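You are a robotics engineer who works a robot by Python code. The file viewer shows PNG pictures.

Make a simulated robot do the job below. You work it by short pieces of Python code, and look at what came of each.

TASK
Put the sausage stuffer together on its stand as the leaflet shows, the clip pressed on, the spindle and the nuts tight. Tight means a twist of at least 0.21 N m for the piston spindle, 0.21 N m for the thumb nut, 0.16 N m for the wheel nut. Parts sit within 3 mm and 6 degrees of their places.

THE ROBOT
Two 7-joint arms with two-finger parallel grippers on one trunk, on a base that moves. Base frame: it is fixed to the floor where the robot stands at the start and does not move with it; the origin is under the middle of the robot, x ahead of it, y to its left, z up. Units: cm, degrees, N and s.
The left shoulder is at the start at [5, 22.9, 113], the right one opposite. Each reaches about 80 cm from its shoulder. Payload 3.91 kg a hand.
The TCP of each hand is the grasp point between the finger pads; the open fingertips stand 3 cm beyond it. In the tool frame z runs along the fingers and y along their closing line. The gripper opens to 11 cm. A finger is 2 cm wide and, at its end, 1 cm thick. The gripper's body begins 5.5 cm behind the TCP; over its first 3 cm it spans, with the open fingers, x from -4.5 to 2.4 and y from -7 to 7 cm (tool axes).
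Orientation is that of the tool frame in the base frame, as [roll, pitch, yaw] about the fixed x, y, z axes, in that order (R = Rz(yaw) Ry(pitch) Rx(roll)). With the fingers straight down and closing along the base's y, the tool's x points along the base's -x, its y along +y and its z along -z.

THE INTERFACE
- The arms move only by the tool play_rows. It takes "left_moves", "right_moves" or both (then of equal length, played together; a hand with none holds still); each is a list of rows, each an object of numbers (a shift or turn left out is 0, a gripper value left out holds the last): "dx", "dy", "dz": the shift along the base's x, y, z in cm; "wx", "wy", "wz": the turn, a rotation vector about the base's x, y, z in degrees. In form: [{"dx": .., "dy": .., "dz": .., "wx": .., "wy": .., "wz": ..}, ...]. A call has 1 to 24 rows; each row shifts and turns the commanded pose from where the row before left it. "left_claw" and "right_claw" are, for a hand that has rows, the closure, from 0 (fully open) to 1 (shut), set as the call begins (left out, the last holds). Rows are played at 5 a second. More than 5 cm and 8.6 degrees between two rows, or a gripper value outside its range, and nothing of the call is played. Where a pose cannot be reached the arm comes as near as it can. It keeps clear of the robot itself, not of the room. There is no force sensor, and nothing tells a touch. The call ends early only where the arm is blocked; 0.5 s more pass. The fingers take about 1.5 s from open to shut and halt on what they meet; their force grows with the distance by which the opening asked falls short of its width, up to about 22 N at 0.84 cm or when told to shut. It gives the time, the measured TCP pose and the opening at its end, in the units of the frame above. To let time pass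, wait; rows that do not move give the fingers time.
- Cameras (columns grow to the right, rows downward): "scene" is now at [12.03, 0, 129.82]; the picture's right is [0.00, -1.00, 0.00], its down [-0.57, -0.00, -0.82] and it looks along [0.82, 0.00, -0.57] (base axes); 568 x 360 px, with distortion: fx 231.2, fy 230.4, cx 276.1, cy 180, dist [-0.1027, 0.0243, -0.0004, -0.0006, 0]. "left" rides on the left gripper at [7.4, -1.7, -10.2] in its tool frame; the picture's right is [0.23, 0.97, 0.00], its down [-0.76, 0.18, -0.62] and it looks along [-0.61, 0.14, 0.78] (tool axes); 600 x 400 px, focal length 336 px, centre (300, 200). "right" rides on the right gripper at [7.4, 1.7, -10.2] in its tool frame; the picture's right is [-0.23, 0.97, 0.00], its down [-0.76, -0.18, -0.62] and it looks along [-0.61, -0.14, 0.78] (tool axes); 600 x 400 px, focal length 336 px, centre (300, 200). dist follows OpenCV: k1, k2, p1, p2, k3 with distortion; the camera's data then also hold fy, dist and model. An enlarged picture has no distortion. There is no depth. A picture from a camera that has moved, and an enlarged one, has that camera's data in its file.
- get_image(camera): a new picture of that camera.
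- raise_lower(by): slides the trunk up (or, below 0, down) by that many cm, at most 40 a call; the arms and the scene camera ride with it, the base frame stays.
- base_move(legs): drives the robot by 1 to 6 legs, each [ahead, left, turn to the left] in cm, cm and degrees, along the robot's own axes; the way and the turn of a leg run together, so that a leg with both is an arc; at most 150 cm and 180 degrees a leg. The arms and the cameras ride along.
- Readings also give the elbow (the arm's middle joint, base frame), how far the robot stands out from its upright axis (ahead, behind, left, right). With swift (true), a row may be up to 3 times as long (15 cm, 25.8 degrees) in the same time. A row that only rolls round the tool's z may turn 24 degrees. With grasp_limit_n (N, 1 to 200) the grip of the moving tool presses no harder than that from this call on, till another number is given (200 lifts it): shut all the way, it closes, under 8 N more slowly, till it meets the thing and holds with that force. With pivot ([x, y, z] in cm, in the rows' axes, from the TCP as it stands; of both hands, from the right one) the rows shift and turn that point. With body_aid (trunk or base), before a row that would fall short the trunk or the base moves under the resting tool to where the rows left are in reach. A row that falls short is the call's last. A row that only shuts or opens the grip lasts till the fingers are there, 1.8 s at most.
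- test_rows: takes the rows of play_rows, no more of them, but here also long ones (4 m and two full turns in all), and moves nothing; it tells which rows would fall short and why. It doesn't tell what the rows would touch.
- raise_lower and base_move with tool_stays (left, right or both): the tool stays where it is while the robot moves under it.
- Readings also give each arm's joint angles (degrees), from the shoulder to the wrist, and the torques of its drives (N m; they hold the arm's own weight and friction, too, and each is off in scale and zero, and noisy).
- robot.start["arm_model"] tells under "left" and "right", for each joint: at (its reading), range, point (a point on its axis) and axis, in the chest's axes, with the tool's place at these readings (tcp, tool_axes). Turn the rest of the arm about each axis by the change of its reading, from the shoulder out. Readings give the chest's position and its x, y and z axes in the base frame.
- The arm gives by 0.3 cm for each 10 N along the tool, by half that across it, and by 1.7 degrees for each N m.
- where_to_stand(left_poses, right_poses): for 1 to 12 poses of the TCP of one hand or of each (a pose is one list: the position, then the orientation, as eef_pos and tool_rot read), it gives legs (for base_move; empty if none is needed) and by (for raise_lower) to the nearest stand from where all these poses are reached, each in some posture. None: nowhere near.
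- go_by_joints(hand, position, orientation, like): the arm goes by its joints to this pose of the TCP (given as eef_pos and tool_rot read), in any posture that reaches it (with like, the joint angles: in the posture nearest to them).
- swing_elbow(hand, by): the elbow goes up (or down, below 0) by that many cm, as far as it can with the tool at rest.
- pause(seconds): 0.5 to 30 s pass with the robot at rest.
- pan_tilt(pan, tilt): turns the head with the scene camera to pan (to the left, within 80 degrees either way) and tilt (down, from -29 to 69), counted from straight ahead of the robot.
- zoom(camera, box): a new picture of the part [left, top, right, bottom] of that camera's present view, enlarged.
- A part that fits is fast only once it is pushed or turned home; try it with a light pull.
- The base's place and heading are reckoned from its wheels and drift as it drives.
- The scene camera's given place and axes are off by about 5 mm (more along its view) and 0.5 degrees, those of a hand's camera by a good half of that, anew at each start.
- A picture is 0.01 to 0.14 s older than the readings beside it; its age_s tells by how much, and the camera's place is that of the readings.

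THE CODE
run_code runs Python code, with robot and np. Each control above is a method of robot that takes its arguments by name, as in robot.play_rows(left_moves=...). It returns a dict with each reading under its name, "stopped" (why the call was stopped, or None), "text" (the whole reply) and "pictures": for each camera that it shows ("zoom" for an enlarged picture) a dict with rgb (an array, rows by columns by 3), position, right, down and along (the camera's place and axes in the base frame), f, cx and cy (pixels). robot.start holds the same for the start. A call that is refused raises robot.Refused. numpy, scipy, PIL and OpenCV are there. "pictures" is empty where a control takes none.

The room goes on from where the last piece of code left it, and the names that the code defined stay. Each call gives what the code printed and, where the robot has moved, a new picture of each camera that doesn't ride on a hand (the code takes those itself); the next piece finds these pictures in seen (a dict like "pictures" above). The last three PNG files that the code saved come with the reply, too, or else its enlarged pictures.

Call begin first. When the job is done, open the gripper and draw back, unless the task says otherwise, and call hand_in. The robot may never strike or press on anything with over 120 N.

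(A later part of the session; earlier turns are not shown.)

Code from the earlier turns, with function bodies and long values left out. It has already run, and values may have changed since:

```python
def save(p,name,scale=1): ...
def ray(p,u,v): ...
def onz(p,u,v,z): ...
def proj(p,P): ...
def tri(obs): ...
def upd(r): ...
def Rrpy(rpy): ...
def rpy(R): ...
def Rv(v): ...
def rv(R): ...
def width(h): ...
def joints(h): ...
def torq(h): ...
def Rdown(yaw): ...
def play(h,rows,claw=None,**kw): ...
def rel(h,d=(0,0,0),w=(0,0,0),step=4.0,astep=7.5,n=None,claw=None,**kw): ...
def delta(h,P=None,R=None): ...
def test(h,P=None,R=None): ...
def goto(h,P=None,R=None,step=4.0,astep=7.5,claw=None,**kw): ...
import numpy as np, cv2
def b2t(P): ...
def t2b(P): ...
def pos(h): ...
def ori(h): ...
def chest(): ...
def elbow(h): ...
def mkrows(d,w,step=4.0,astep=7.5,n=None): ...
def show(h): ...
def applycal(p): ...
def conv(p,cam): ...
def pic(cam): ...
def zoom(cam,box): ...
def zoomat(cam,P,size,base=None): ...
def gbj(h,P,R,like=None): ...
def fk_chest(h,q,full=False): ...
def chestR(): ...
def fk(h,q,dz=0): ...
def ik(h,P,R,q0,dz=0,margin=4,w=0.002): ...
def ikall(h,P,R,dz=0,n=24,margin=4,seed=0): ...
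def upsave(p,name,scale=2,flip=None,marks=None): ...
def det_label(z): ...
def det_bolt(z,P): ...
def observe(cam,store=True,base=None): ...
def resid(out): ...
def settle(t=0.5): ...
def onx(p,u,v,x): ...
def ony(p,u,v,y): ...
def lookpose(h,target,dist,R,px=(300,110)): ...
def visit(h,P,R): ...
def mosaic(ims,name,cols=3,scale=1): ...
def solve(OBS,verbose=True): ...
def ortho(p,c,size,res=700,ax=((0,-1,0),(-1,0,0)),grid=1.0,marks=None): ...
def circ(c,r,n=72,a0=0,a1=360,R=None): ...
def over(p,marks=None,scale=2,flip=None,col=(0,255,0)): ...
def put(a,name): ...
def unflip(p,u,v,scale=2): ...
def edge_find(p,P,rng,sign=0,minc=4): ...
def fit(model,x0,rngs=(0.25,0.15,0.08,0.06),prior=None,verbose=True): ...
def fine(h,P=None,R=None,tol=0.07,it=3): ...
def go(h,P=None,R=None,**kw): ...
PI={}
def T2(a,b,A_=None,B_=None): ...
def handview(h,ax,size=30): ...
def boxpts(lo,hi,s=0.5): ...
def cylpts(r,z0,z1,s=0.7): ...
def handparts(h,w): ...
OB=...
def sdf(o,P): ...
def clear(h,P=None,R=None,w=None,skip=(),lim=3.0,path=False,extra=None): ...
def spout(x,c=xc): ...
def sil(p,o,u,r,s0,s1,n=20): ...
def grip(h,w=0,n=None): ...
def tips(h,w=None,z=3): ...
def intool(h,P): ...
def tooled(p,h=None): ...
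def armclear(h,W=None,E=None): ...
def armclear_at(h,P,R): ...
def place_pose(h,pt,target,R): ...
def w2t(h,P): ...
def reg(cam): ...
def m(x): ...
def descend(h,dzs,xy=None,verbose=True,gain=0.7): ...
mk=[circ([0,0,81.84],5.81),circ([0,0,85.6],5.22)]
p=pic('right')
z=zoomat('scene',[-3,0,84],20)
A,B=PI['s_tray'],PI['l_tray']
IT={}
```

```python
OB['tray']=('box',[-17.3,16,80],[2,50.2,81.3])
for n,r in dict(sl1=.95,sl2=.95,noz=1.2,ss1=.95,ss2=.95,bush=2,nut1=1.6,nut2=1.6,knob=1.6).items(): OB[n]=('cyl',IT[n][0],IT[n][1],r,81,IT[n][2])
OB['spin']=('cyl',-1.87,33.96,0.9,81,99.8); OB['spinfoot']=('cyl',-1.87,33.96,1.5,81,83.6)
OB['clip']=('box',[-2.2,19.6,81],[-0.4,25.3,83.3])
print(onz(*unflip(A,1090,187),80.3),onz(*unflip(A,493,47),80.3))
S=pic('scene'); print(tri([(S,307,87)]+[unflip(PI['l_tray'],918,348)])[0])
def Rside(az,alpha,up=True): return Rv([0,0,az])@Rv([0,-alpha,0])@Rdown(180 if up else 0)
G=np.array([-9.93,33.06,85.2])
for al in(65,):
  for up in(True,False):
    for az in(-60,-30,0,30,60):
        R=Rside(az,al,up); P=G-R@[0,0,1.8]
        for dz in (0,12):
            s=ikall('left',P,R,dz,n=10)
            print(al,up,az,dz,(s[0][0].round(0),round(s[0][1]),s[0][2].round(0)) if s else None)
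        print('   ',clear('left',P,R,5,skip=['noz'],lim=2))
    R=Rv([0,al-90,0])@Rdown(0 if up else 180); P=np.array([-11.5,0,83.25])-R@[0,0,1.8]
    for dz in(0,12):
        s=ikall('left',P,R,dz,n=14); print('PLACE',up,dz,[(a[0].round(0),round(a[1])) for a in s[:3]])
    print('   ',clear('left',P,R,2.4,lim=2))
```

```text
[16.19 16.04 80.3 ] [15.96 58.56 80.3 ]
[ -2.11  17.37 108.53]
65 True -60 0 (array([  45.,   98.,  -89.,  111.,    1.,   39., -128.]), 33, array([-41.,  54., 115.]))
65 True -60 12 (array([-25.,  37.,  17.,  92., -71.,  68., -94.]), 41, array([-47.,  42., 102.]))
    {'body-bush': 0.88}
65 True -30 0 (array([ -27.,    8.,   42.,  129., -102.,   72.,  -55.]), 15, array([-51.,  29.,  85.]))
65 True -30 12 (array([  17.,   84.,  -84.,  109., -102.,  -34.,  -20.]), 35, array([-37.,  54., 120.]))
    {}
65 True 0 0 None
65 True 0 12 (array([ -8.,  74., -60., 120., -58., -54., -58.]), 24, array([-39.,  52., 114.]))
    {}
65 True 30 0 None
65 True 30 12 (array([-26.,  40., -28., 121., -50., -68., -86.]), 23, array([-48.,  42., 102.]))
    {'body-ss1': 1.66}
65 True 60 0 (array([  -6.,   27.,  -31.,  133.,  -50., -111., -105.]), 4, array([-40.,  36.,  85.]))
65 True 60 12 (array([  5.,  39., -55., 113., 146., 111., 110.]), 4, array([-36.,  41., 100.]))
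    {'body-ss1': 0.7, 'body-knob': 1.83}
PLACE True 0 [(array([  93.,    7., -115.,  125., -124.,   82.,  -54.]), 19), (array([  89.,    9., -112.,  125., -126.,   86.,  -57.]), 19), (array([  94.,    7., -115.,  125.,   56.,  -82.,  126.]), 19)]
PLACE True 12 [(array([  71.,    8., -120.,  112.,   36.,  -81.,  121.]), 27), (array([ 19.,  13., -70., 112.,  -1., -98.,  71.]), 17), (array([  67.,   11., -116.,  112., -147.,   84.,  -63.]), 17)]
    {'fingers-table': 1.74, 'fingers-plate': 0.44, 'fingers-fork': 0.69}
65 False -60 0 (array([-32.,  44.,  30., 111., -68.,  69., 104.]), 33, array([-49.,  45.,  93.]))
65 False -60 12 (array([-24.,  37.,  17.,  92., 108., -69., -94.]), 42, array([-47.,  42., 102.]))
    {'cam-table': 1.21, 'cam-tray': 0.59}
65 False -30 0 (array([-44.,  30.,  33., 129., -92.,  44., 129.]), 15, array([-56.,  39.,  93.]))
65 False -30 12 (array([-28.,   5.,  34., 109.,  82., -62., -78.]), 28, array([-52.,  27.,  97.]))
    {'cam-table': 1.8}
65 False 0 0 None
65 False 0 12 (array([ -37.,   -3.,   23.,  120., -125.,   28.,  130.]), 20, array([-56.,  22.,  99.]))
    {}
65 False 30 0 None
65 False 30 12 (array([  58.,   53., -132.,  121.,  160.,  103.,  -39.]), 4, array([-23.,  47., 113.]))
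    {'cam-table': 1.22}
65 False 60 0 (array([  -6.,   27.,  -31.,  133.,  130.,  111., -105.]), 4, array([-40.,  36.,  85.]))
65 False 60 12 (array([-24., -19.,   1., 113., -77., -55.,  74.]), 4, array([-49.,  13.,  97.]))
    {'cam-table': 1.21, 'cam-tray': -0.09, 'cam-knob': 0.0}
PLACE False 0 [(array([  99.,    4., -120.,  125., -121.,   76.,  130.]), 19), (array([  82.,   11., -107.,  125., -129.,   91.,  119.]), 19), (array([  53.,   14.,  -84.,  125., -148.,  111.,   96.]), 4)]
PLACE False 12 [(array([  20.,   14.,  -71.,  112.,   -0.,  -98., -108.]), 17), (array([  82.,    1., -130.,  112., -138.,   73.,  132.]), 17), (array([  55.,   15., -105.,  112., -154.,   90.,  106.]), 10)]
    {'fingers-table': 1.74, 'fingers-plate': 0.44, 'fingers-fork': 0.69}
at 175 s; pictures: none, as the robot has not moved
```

```python
OB['leaflet']=('box',[15.5,15.5,80],[35,59,110]); OB['cylinder']=('cyl',26.6,-13.6,4.8,80,93)
upd(robot.raise_lower(by=12)); settle()
Rg=Rside(-30,65)
gbj('left',[-16,37,113],Rg,like=[17,84,-84,109,-102,-34,-20]); settle(); show('left')
G=np.array([-9.93,33.06,85.2]); Ppre=G-Rg@[0,0,8.5]; print(Ppre,test('left',Ppre,Rg),clear('left',Ppre,Rg,path=True))
```

```text
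left P [-16.01  36.98 113.09] rot(vs down) [-82.32  21.78 129.41] w 11.0 j [ 81.3 137.4 -95.6 140.9 -36.4  27.7 -67. ] tq [-1.52  0.36  4.08  0.54  0.39 -0.25  0.02] elbow [-60.41  45.57 127.74] chest [-44.15   0.11 124.63]
[-16.6   36.91  88.79] left hand would fall short: row 6, 7 (row 6: joint 2, 3 at its end (1 is at the shoulder); short by 0.9 cm and 0.0 degrees; another posture of the arm reaches the last pose; with body_aid the robot looks for a place from which the rows are in reach) {}
at 181 s; pictures: scene
```

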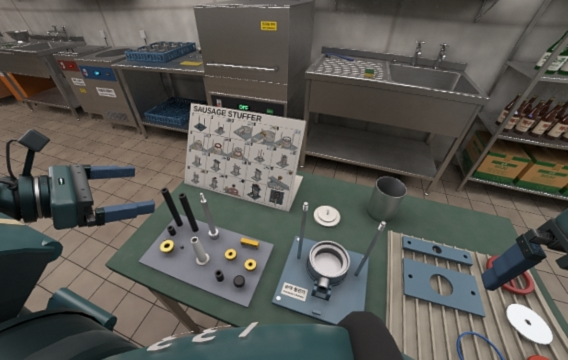

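```python
go('left',[-16.6,36.9,101],Rg); show('left')
upd(robot.swing_elbow(hand='left',by=-14)); settle(); show('left')
print(test('left',Ppre,Rg))
```

```text
left P [-16.6   36.76 100.85] rot(vs down) [-82.37  22.31 128.77] w 11.0 j [  96.2  133.4 -129.7  132.   -40.    22.5  -88.2] tq [-2.36 -2.    4.06  2.95  0.35  0.04  0.09] elbow [-59.12  46.48 120.87] chest [-44.15   0.11 124.63]
left P [-16.61  36.75 100.85] rot(vs down) [-82.32  22.41 128.72] w 11.0 j [ 115.   146.2 -132.5  132.1  -68.1   38.9  -65.3] tq [-2.72 -4.52  3.75  3.34  0.57 -0.33  0.03] elbow [-60.95  41.34 112.61] chest [-44.13   0.07 124.5 ]
left hand would fall short: row 3, 4 (row 3: joint 2, 3 at its end (1 is at the shoulder); short by 1.1 cm and 0.0 degrees; another posture of the arm reaches the last pose; with body_aid the robot looks for a place from which the rows are in reach)
at 184 s; pictures: scene
```

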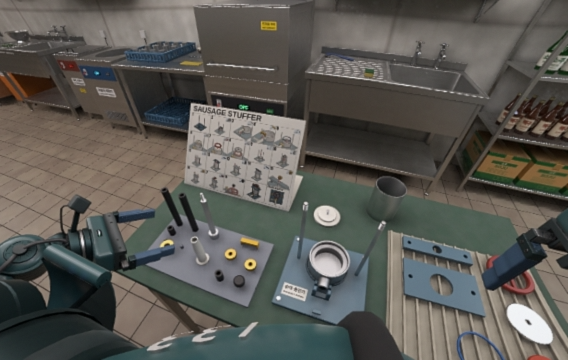

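```python
for P in ([-14,44,110],[-16.6,36.9,100],Ppre,G-Rg@[0,0,1.8]):
    print(P)
    for q0 in ([-25,60,-10,120,-60,30,-60],[-25,30,20,120,80,-60,100],[10,70,-70,120,-80,-40,-30]):
        q,e=ik('left',np.array(P,float),Rg,q0); print('  ',q.round(0),round(e,2),fk('left',q)[2][3].round(0))
```

```text
[-14, 44, 110]
   [-52.  39.  66. 124. -67.  60. -50.] 0.0 [-57.  44. 110.]
   [-34.  32.  65. 124. 103. -76. 136.] 0.0 [-52.  41. 103.]
   [  -1.  137.  -69.  124. -116.  -57.   20.] 0.0 [-38.  46. 146.]
[-16.6, 36.9, 100]
   [-62.  32.  46. 131. -71.  41. -65.] 0.0 [-61.  41. 111.]
   [-44.  17.  50. 131.  96. -63. 121.] 0.0 [-58.  33. 103.]
   [   3.  116.  -75.  131. -106.  -45.   -9.] 0.0 [-39.  52. 137.]
[-16.6   36.91  88.79]
   [-55.  34.  26. 114. -61.  34. -90.] 0.0 [-59.  41. 109.]
   [-41.  13.  38. 114.  96. -58. 101.] 0.0 [-58.  31. 101.]
   [   2.   94.  -77.  114. -107.  -44.  -16.] 0.0 [-39.  54. 125.]
[-11.34  33.88  85.96]
   [-44.  40.  12. 110. -64.  24. -86.] 0.0 [-54.  43. 106.]
   [-33.  14.  28. 110.  88. -51. 104.] 0.0 [-54.  32.  99.]
   [   8.   84.  -75.  110. -103.  -33.  -20.] 0.0 [-38.  54. 119.]
at 184 s; pictures: none, as the robot has not moved
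```

```python
go('left',[-17,46,111],Rg)
q,e=ik('left',np.array([-17,46,111.]),Rg,[-34,32,65,124,103,-76,136]); print(q,e)
gbj('left',[-17,46,111],Rg,like=q); settle(); show('left')
print(test('left',Ppre,Rg),clear('left',Ppre,Rg,path=True))
```

```text
[-35.84  31.28  71.87 122.62 107.65 -81.21 133.94] 0.00015052431650621314
left P [-17.04  45.97 110.99] rot(vs down) [-82.37  22.39 128.83] w 11.0 j [-51.5  35.5  71.9 122.1 116.7 -68.1 127.5] tq [-1.5   5.72  4.47  2.47  0.6   0.75  0.08] elbow [-57.85  42.36 109.23] chest [-44.1   -0.   124.62]
every row is in reach {}
at 194 s; pictures: scene
```

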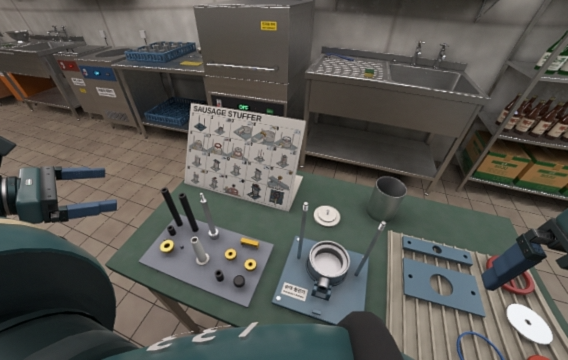

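```python
grip('left',5.5)
go('left',Ppre+[0,0,6],Rg); go('left',Ppre,Rg,step=2); show('left')
PI['l_noz2']=zoomat('left',[-9.9,33,86],20); p=pic('left')
put(over(p,[circ([-9.93,33.06,91.16],0.9),circ([-9.93,33.06,81.5],1.8),tips('left')]),'a.png');put(over(PI['l_noz2']),'b.png')
```

```text
left P [-16.63  37.09  88.73] rot(vs down) [-82.32  21.52 129.23] w 5.46 j [-42.3  14.2  36.9 114.1  97.1 -56.3 100. ] tq [-1.83  4.17  2.56  4.69  0.77  0.24  0.05] elbow [-58.02  31.98 101.48] chest [-44.08   0.15 124.44]
at 200 s; pictures: scene, a.png, b.png
```

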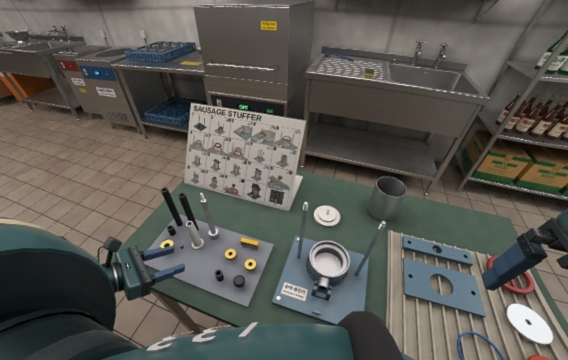

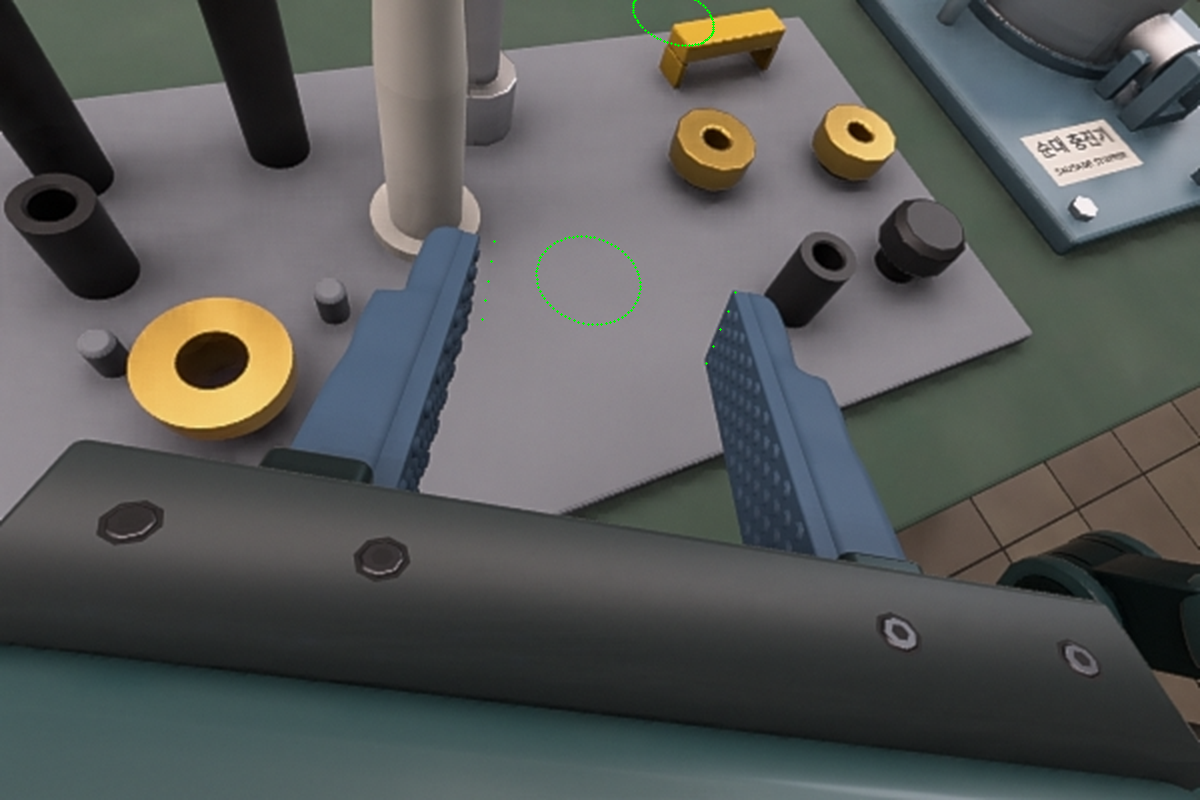

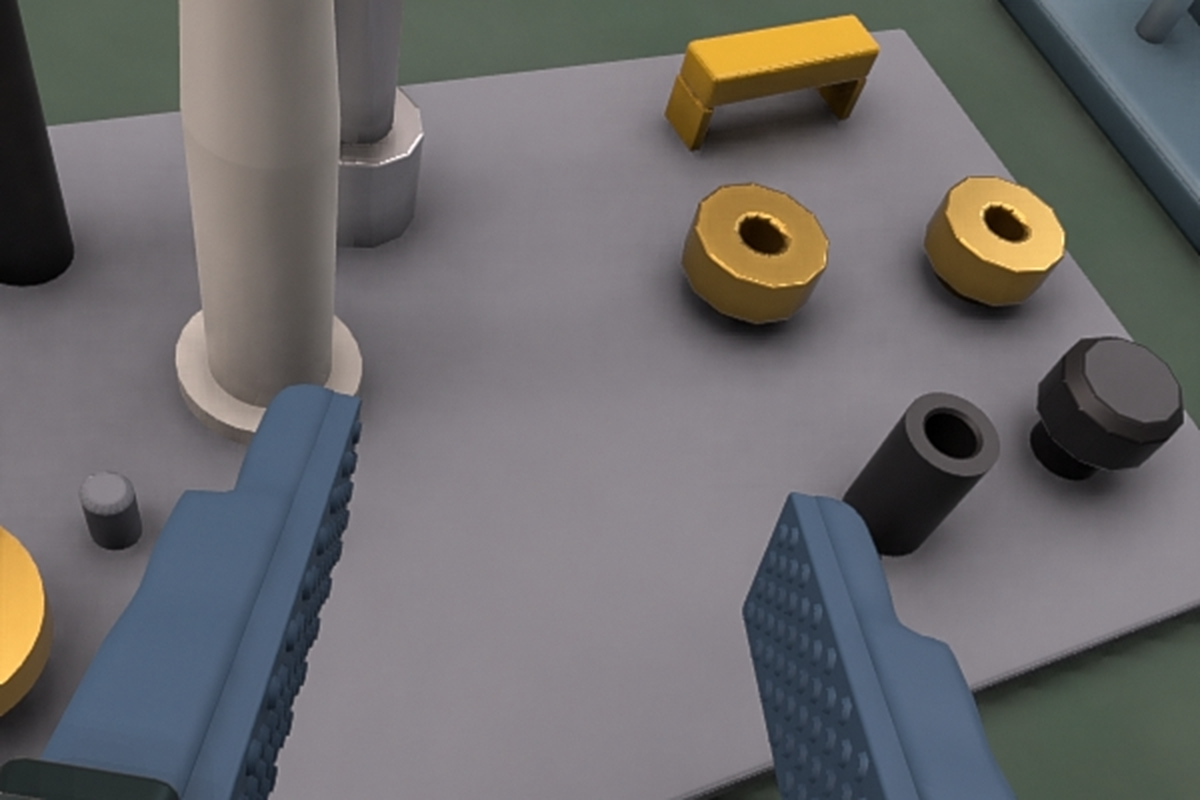

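```python
mk=[circ(IT[n],0.6,16) for n in ('sl1','sl2','noz','ss1','ss2','bush','nut1','nut2','knob','peg','spin_sh')]
put(over(p,mk),'a.png')
z=zoomat('scene',[-6,34,84],50); put(over(z,mk),'b.png')
print(onz(p,425/2,215/2,81.5)); reg('left'); reg('scene')
```

```text
[-5.98 37.49 81.5 ]
reg left ['l0', 'l1', 'l2', 'l3', 'b0'] [0.1  0.01] [0.01 0.06]
reg scene ['l0', 'l1', 'l2', 'l3', 'b0'] [0.03 0.08] [0. 0.]
at 200 s; pictures: a.png, b.png
```

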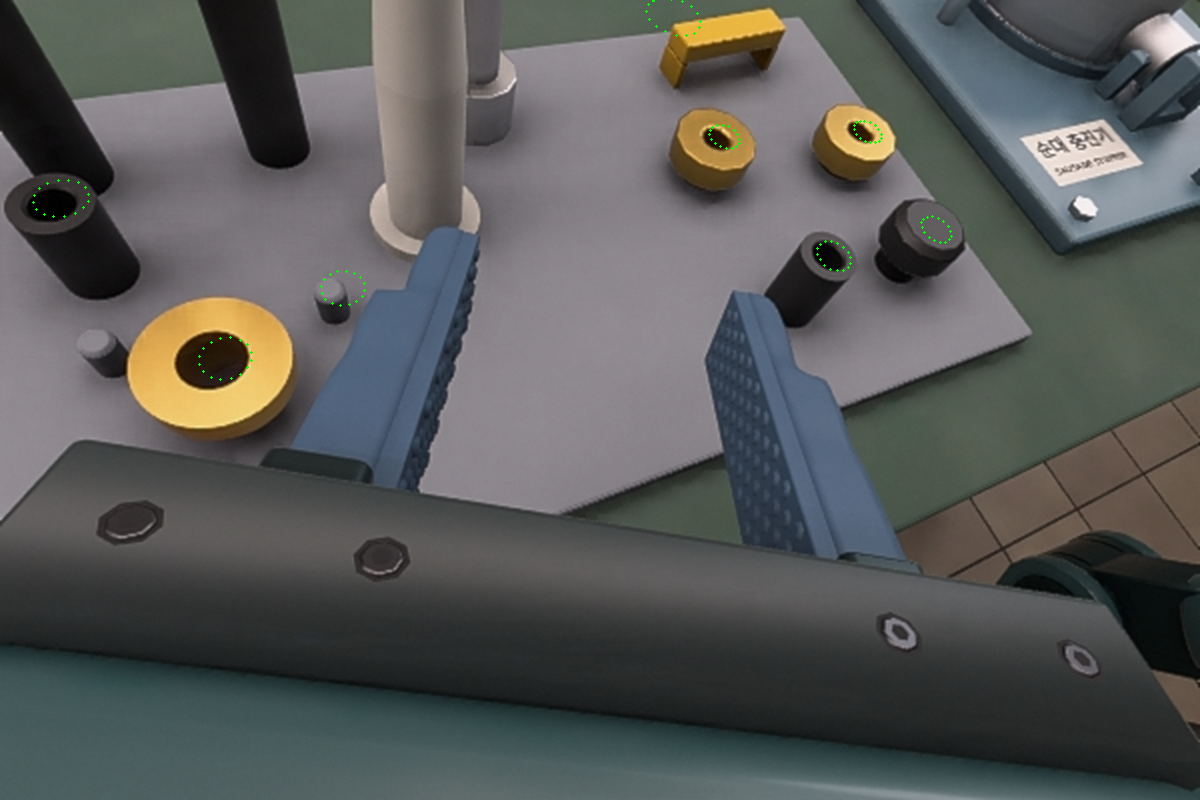

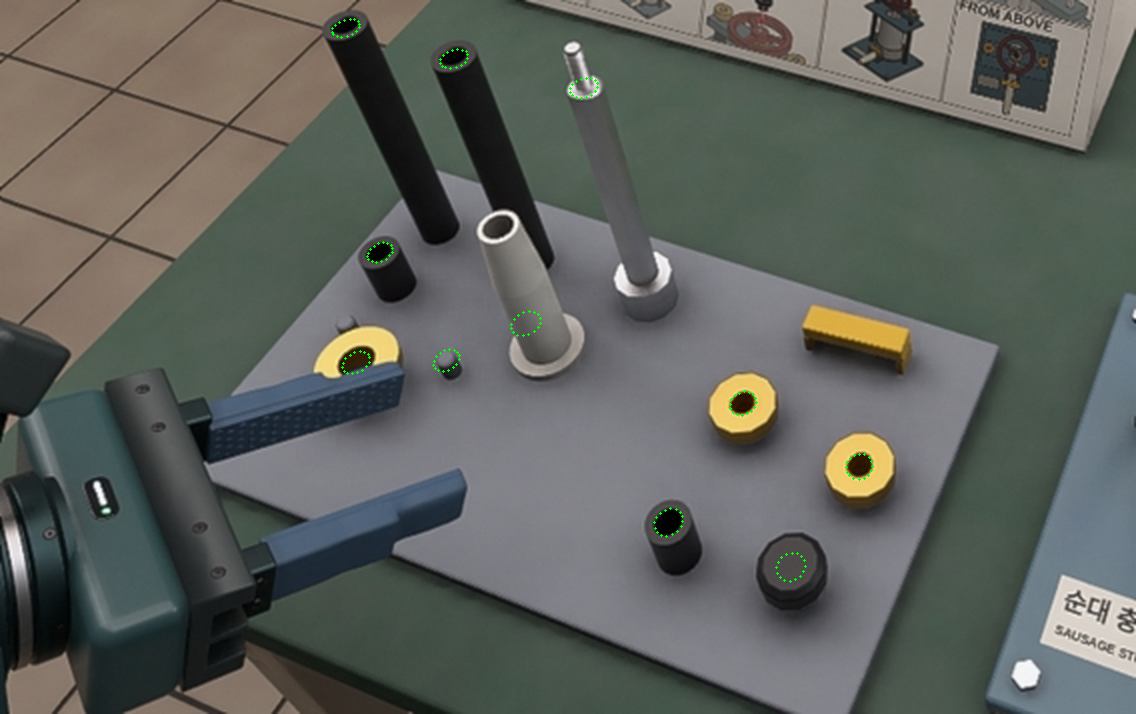

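```python
zl=zoomat('left',[-6,37.5,84],12); zs=zoomat('scene',[-6,37.5,86],20)
def m(x):
    c=np.array([x[0],x[1],0]); up=np.array([0,0,1.]); out=[]
    for q in (zl,zs): out+=[(q,s) for s in sil(q,c,up,x[2],82.2,85.5)]
    out.append((zs,circ([x[0],x[1],x[3]],x[4],30)))
    out.append((zs,circ([x[0],x[1],x[5]],x[6],40,90,350)))
    out.append((zl,circ([x[0],x[1],x[5]],x[6],20,40,110))); out.append((zl,circ([x[0],x[1],x[5]],x[6],10,215,290)))
    return out
xn=fit(m,[-6,37.6,1.15,91.2,0.9,81.5,1.8],rngs=(0.4,0.3,0.15,0.08))
mosaic([over(q,[k[1] for k in m(xn) if k[0] is q],1.5) for q in (zl,zs)],'a.png',2)
put(ortho(zl,[xn[0],xn[1],84],8,800,ax=((-0.5,-0.866,0),(0,0,-1)),grid=0.5),'b.png')
```

```text
code29:15: RuntimeWarning: invalid value encountered in sqrt
  pts.append(c+rr*(e*rr/D+sg*t*np.sqrt(1-(rr/D)**2)))
fit [-5.872, 37.407, 1.197, 91.032, 0.796, 81.442, 1.805] n 179 med|r| mm 0.08 inl 0.83
at 200 s; pictures: a.png, b.png
```

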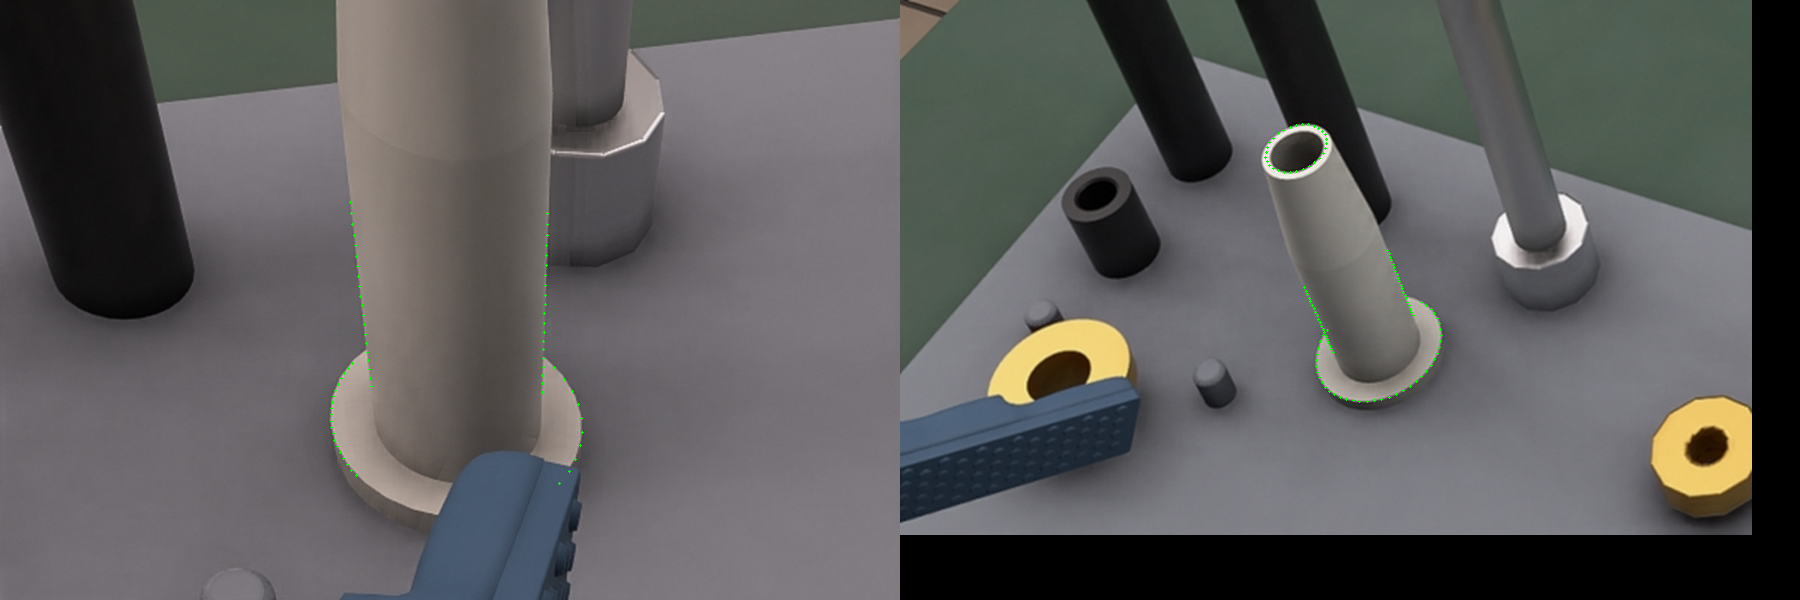

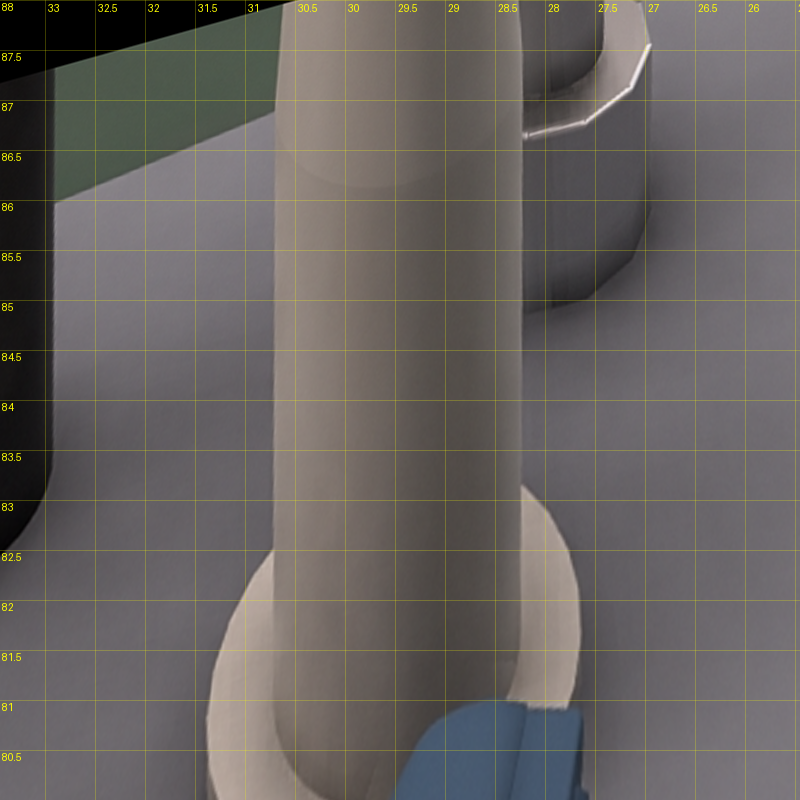

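```python
OB['noz']=('cyl',xn[0],xn[1],1.2,81,91.1); OB['tray']=('box',[-17.3,16,80],[2,50.2,81.1]); OB['peg']=('cyl',-8.8,40.95,0.4,81,82.5)
G=np.array([xn[0],xn[1],85.1])
for az in(-30,-20,-10,0):
    R=Rside(az,65); print(az,clear('left',G-R@[0,0,1.8],R,4.5,skip=['noz']),test('left',G-R@[0,0,1.8],R))
Rg=Rside(-15,65); Ppre=G-Rg@[0,0,6.5]
grip('left',4.6)
print(clear('left',Ppre,Rg,path=True))
go('left',Ppre,Rg,step=1.5); show('left')
zl=zoomat('left',[-6,37.5,84],14); zs=zoomat('scene',[-6,37.5,86],20)
mosaic([over(q,[k[1] for k in m(xn)[:4]]+[circ([xn[0],xn[1],81.44],1.8),tips('left')],1.5) for q in (zl,zs)],'a.png',2)
```

```text
-30 {'fingers-tray': 2.59, 'fingers-sl2': 0.82, 'fingers-bush': 2.64, 'fingers-spin': 2.99, 'fingers-spinfoot': 2.96, 'fingers-peg': 2.96, 'body-bush': 0.78} every row is in reach
-20 {'fingers-tray': 2.59, 'fingers-sl2': 0.78, 'fingers-bush': 2.4, 'fingers-spin': 2.55, 'fingers-spinfoot': 2.57, 'fingers-peg': 2.77, 'body-bush': 0.9} every row is in reach
-10 {'fingers-tray': 2.59, 'fingers-sl2': 1.05, 'fingers-bush': 2.28, 'fingers-spin': 2.13, 'fingers-spinfoot': 2.19, 'fingers-peg': 2.58, 'body-bush': 1.8} every row is in reach
0 {'fingers-tray': 2.59, 'fingers-sl2': 1.53, 'fingers-bush': 2.3, 'fingers-spin': 1.6, 'fingers-spinfoot': 1.71, 'fingers-peg': 2.35, 'body-bush': 2.04} every row is in reach
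{'fingers-bush': 2.53, 'fingers-noz': 2.36}
left P [-11.53  39.07  87.89] rot(vs down) [-89.96  11.75 140.32] w 4.53 j [-35.5  12.   32.9 113.2  83.2 -43.5 114. ] tq [-0.77  3.5   2.28  5.45  0.61  0.47  0.02] elbow [-55.1   30.34  99.11] chest [-44.08   0.15 124.44]
at 203 s; pictures: scene, a.png
```

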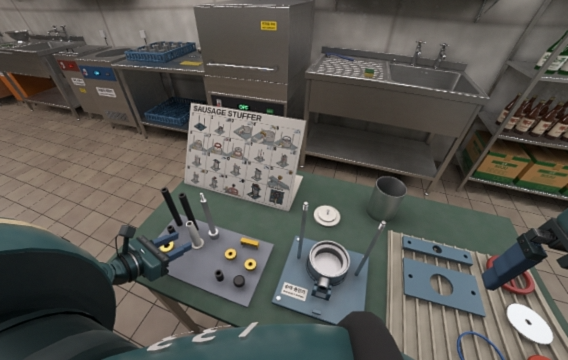

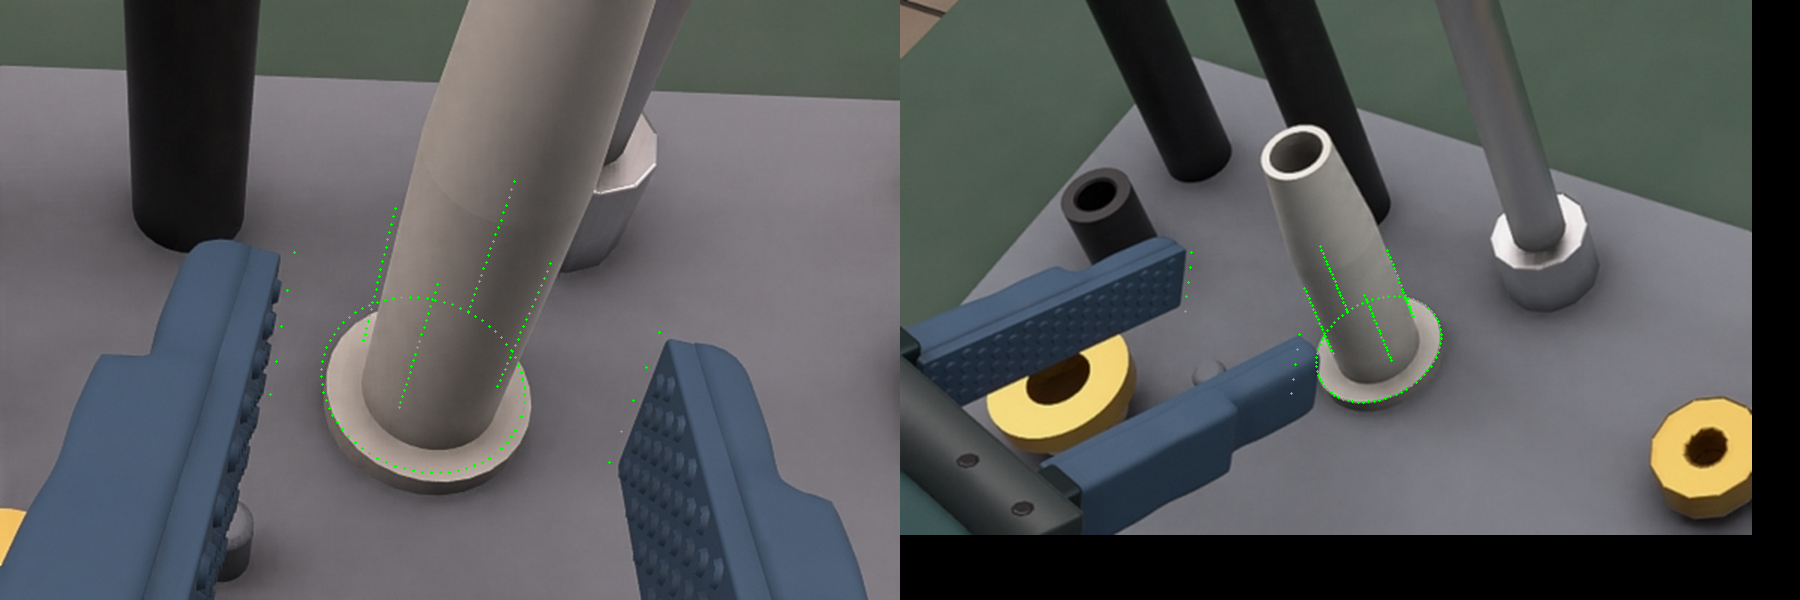

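```python
G=np.array([xn[0]-0.1,xn[1]-0.05,85.1]); Rg=Rside(-10,65); P=G-Rg@[0,0,1.8]
print(clear('left',P,Rg,path=True,lim=1.5))
go('left',P,Rg,step=0.8); fine('left',P,Rg,tol=0.1,it=2); show('left')
z0=zoomat('left',[-6,37.4,84],14)
print(grip('left',0)); show('left')
z1=zoomat('left',[-6,37.4,84],14); Pgr=pos('left'); Rgr=ori('left')
rel('left',[0,0,3],step=0.75); settle()
z2=zoomat('left',[-6,37.4,87],14)
mosaic([over(q,None,1) for q in (z0,z1,z2)],'a.png',3)
```

```text
{'fingers-noz': 1.0, 'fingers-sl2': 1.16}
left P [-7.55 37.75 85.8 ] rot(vs down) [-91.84   8.29 144.45] w 4.53 j [-28.4   9.4  27.6 109.9  71.  -38.4 121.5] tq [1.22 3.27 1.6  5.55 0.5  0.58 0.05] elbow [-51.93  29.09  96.98] chest [-44.08   0.15 124.44]
2.24
left P [-7.65 37.77 85.91] rot(vs down) [-91.88   8.17 144.5 ] w 2.24 j [-28.4   9.4  27.7 110.1  70.8 -38.5 121.7] tq [1.16 3.64 1.65 5.89 0.53 0.61 0.04] elbow [-51.97  28.85  97.13] chest [-44.08   0.15 124.44]
at 210 s; pictures: scene, a.png
```

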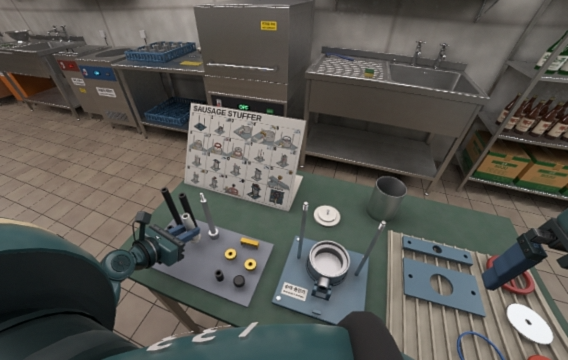

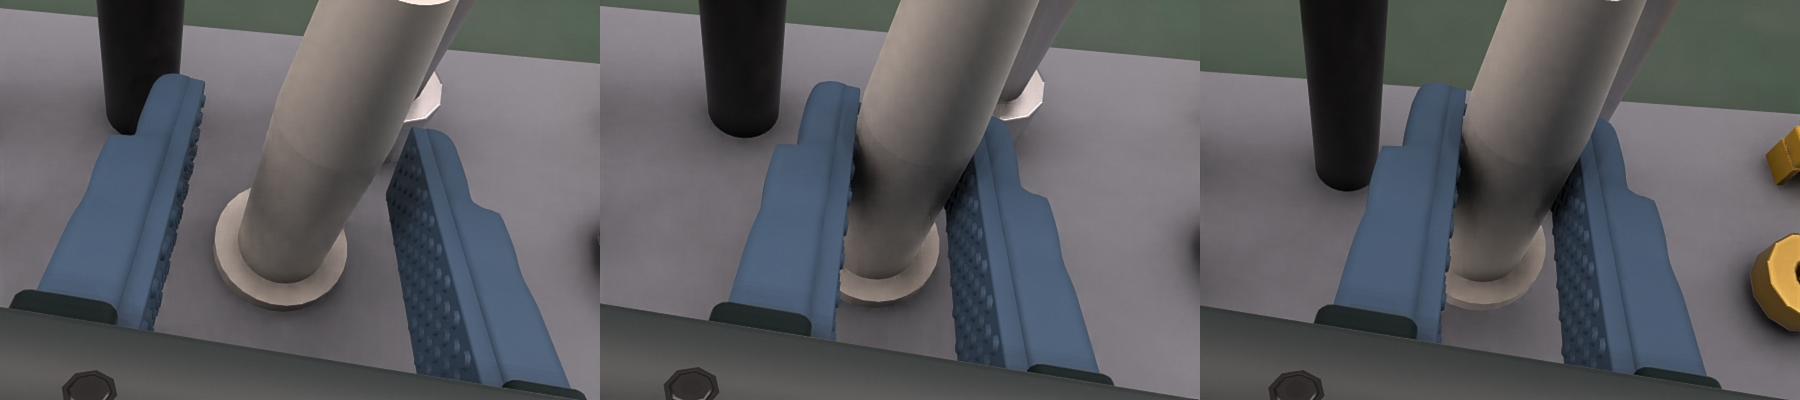

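```python
nu=Rgr.T@[0,0,1.]; nb=Rgr.T@(np.array([xn[0]-0.05,xn[1],81.0])-Pgr); print(nu,nb)
del OB['noz']
def tube(b,u,r,L,n=12):
    u=np.array(u,float); v=np.cross(u,[0.3,0.5,0.8]); v/=np.linalg.norm(v); w=np.cross(u,v)
    return np.array([b+u*s+r*(np.cos(a)*v+np.sin(a)*w) for s in np.linspace(0,L,int(L/0.7)+2) for a in np.linspace(0,2*np.pi,n,endpoint=False)])
load=np.vstack([tube(nb,nu,1.2,10),tube(nb,nu,1.8,0.4)])
go('left',[-13,36,95],step=2); show('left')
def pathrows(h,poses,step=4,astep=7.5):
    P,R=pos(h),ori(h); rows=[]
    for P1,R1 in poses:
        P1=P if P1 is None else np.array(P1,float); R1=R if R1 is None else R1
        rows+=mkrows(P1-P,rv(R1@R.T),step,astep); P,R=P1,R1
    return rows
def testpath(h,poses):
    rows=pathrows(h,poses)
    if len(rows)>24: rows=pathrows(h,poses,100,200) if len(pathrows(h,poses,12,24))>24 else pathrows(h,poses,12,24)
    return robot.test_rows(**{h+'_moves':rows})['text']
def clearpath(h,poses,extra=None,lim=2.5,skip=(),w=None):
    P,R=pos(h),ori(h); out={}
    for P1,R1 in poses:
        P1=P if P1 is None else np.array(P1,float); R1=R if R1 is None else R1; ww=rv(R1@R.T)
        n=int(max(1,np.linalg.norm(P1-P)/1.2,np.linalg.norm(ww)/5))
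        for t in np.linspace(0,1,n+1)[1:]:
            for k,v in clear(h,P+(P1-P)*t,Rv(ww*t)@R,w,skip=skip,lim=lim,extra=extra).items(): out[k]=min(v,out.get(k,99))
        P,R=P1,R1
    return out
def gopath(h,poses,step=4,astep=7.5):
    t=testpath(h,poses)
    if t!='every row is in reach': raise Exception(t)
    r=play(h,pathrows(h,poses,step,astep))
    if r.get('stopped'): raise Exception(r['stopped'])
    settle()
cands={}
for sg in(1,-1):
  for z in (96,100):
    poses=[]
    for t in np.linspace(0,1,7)[1:]:
        poses.append((np.array([-13,36,95])*(1-t)+np.array([-14,10,z])*t+[0,0,4*np.sin(np.pi*t)],Rv([0,0,-10*(1-t)])@Rv([0,-65+40*t,0])@Rdown(180+sg*180*t)))
    cands[sg,z]=poses; print(sg,z,testpath('left',poses)[:200],clearpath('left',poses,load))
```

```text
[ 0.91 -0.   -0.42] [-3.7   0.05  3.68]
left P [-12.89  35.94  94.98] rot(vs down) [-91.84   8.29 144.45] w 2.24 j [-39.9   6.2  35.5 132.4  67.  -45.8 135. ] tq [-0.6   2.56  1.64  5.58  0.49  0.78  0.03] elbow [-57.34  27.54  99.56] chest [-44.08   0.15 124.44]
1 96 left hand would fall short: row 2, 3, 4, 5, 6, 7, 8, 9, 10, 11, 12 (row 2: the arm would meet the robot's body; short by 0.5 cm and 3.0 degrees; another posture of the arm reaches the last pose; with  {}
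1 100 left hand would fall short: row 2, 3, 4, 5, 6, 7, 8, 9, 10, 11, 12 (row 2: joint 4, 7 at its end (1 is at the shoulder); short by 0.7 cm and 4.0 degrees; the last pose is in reach with the trunk moved {}
-1 96 left hand would fall short: row 5, 6, 7, 8, 9, 10, 11, 12, 13, 14, 15, 16, 19 (row 5: joint 4 at its end (1 is at the shoulder); short by 1.0 cm and 6.0 degrees; another posture of the arm reaches the {}
-1 100 left hand would fall short: row 4, 5, 6, 7, 8, 9, 10, 11, 12, 13, 14, 15, 16, 18, 20 (row 4: joint 4 at its end (1 is at the shoulder); short by 0.3 cm and 1.0 degrees; another posture of the arm reac {}
at 212 s; pictures: scene
```

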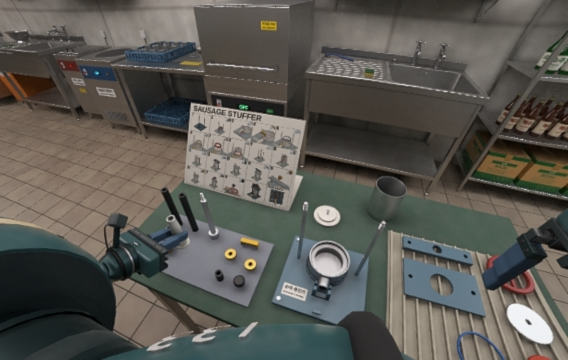

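```python
for sg in(-1,1):
  for Pm in ([-7,21,93],[-9,19,92]):
    poses=[([-11,29,93],None),(Pm,None)]
    for t in np.linspace(0,1,7)[1:]:
        poses.append((Pm,Rv([0,0,-10*(1-t)])@Rv([0,-65+40*t,0])@Rdown(180+sg*180*t)))
    poses.append(([-13,12,92],None)); poses.append(([-13,0,92],None))
    cands[sg,Pm[0]]=poses; print(sg,Pm,testpath('left',poses)[:250],clearpath('left',poses,load))
```

```text
-1 [-7, 21, 93] every row is in reach {}
-1 [-9, 19, 92] every row is in reach {}
1 [-7, 21, 93] left hand would fall short: row 3, 4, 5, 6, 7, 8, 9, 10, 11, 12, 13, 14, 15, 16 (row 3: the arm would meet the robot's body; short by 0.0 cm and 3.0 degrees; another posture of the arm reaches the last pose; with body_aid the robot looks for a place  {}
1 [-9, 19, 92] left hand would fall short: row 3, 4, 5, 6, 7, 8, 9, 10, 11, 12, 13, 14 (row 3: the arm would meet the robot's body; short by 0.0 cm and 12.0 degrees; another posture of the arm reaches the last pose; with body_aid the robot looks for a place from wh {}
at 212 s; pictures: scene
```

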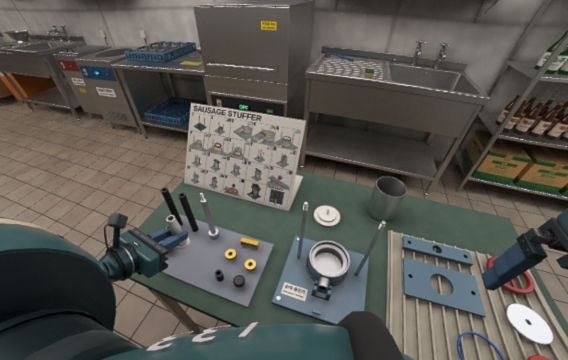

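```python
gopath('left',cands[-1,-9]); show('left')
upd(robot.pan_tilt(pan=0,tilt=38))
grip('right',0)
def campose(h,C,R): return np.array(C,float)-R@[7.4,1.7*(1 if h=='right' else -1),-10.2]
Ro=Rv([20,0,0])@Rdown(45); Po=campose('right',[-7.8,-27,106],Ro); print(Po,test('right',Po,Ro),clear('right',Po,Ro,path=True))
```

```text
left P [-13.1    0.16  92.22] rot(vs down) [ -0.52 -24.8    0.2 ] w 2.24 j [  17.7    8.4  -63.2  122.7   -2.6 -111.7   63. ] tq [ 6.14 -3.77  1.4   4.76 -0.32  0.32  0.03] elbow [-28.65  25.57  95.21] chest [-44.18   0.03 124.6 ]
[ -1.37 -19.72  97.79] right hand would fall short: row 7 (row 7: joint 7 at its end (1 is at the shoulder); short by 1.8 cm and 4.0 degrees; another posture of the arm reaches the last pose; with body_aid the robot looks for a place from which the rows are in reach) {}
at 225 s; pictures: scene
```

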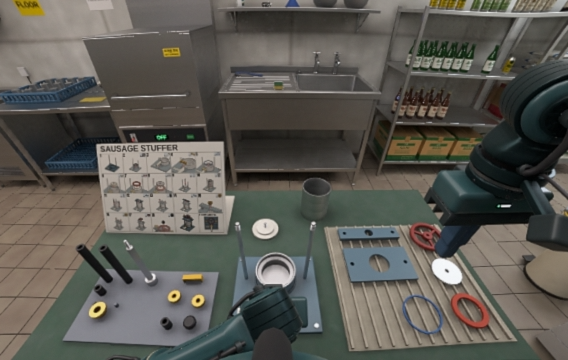

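```python
upd(robot.swing_elbow(hand='left',by=12)); settle(); show('left')
Ro=Rside(90,65); Po=campose('right',[-7.8,-24,103],Ro); print(Po,test('right',Po,Ro),clear('right',Po,Ro,path=True))
go('right',Po,Ro); show('right'); grip('right',11)
p=pic('right'); mkn=w2t('left',np.vstack([tube(nb,nu,1.8,0.01,24),tube(nb+nu*10,nu,0.85,0.01,24)]))
put(over(p,[mkn]),'a.png')
```

```text
left P [-12.86   0.26  92.15] rot(vs down) [ -0.43 -25.2   -0.25] w 2.24 j [  54.7   16.1  -93.9  122.8   29.2 -102.4  101.4] tq [ 9.21 -2.04  4.14  3.19 -0.44  0.    0.02] elbow [-14.34  29.51 107.01] chest [-44.18   0.02 124.59]
[ -9.5  -17.88  91.98] every row is in reach {}
right P [ -9.42 -18.04  91.74] rot(vs down) [ 50.33  50.4  -79.25] w 0.0 j [  67.7   66.7 -112.3  103.4  -16.2   39.1 -120.5] tq [ 9.47  3.19  5.62  0.62  0.22  0.46 -0.08] elbow [-27.04 -50.67 119.1 ] chest [-44.12   0.13 125.04]
at 233 s; pictures: scene, a.png
```

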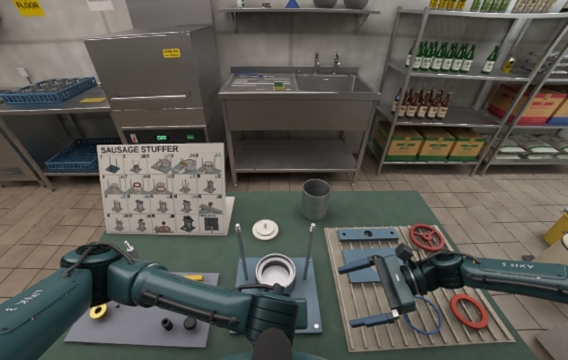

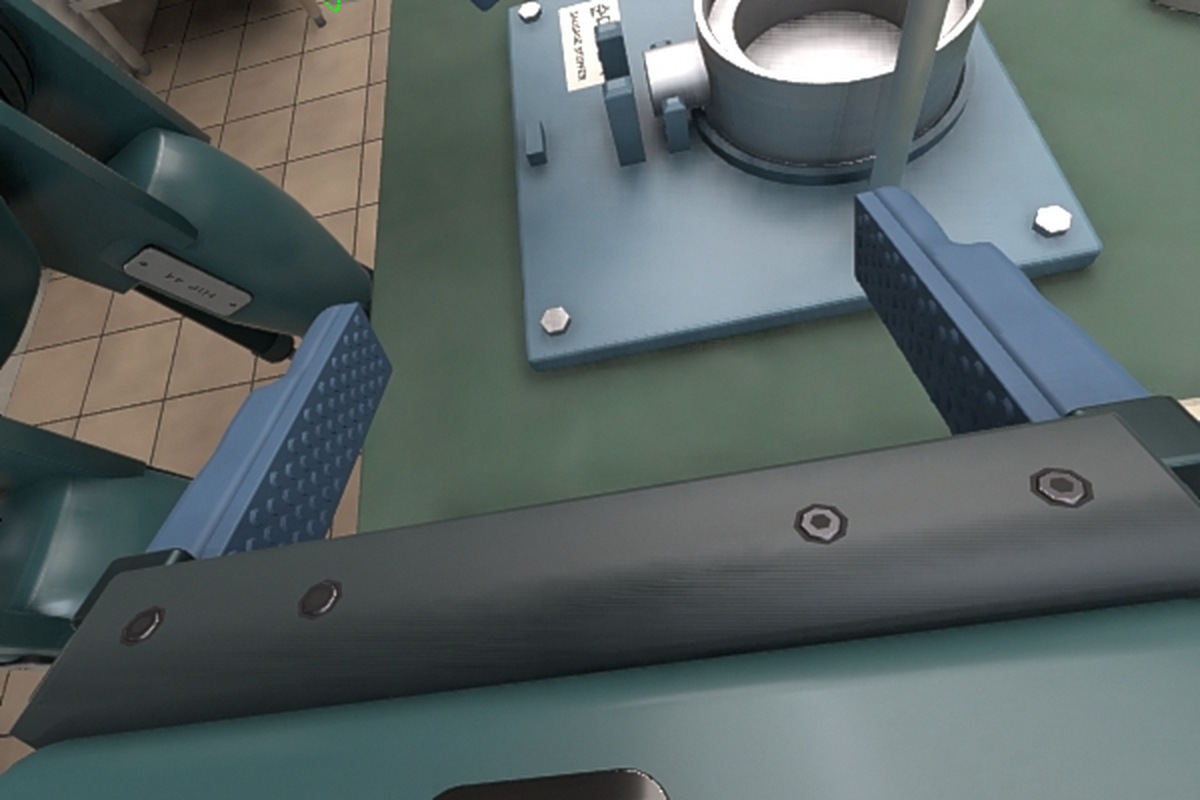

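```python
Ro=Rside(90,82); Po=campose('right',[-7.8,-24,99],Ro); print(Po,clear('right',Po,Ro,path=True))
go('right',Po,Ro)
def align(u_now,u_want):
    ax=np.cross(u_now,u_want); s=np.linalg.norm(ax)
    return np.eye(3) if s<1e-9 else Rv(ax/s*np.degrees(np.arctan2(s,np.dot(u_now,u_want))))
Rp=Rv([0,-25,0])@Rdown(0); Rp=align(Rp@nu,np.array([-1.,0,0]))@Rp
Pp=place_pose('left',nb,[-7.58,0,87.3],Rp); print(Pp,clear('left',Pp,Rp,path=True,extra=load))
go('left',Pp,Rp,step=1.2); fine('left',Pp,Rp); show('left'); print(armclear('left'))
reg('right')
def nozmk(): return [w2t('left',tube(nb,nu,1.8,0.01,24)),w2t('left',tube(nb+nu*.42,nu,1.8,0.01,24)),w2t('left',tube(nb+nu*10,nu,0.85,0.01,24))]
zr=zoomat('right',[-11,0,85.5],20); put(over(zr,nozmk()),'a.png')
put(ortho(zr,[-8,0,85.5],9,900,ax=((1,0,0),(0,0,-1)),grid=0.5),'b.png')
p=pic('left'); put(over(p,nozmk()),'c.png')
```

```text
[ -9.5  -14.93  90.25] {}
[-12.49  -0.05  89.06] {'load-fork': 0.5, 'fingers-fork': 1.99, 'load-cup': 2.36}
left P [-12.5    0.04  89.  ] rot(vs down) [  0.13 -25.1    0.16] w 2.24 j [ 52.7  16.  -97.2 117.6  25.7 -97.6 101.5] tq [ 9.51 -2.83  3.98  3.46 -0.37  0.02  0.06] elbow [-15.21  29.82 106.42] chest [-44.12   0.13 125.04]
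{}
reg right ['b1', 'b3'] [0.06 0.06] [0.01 0.04]
at 239 s; pictures: scene, a.png, b.png, c.png
```

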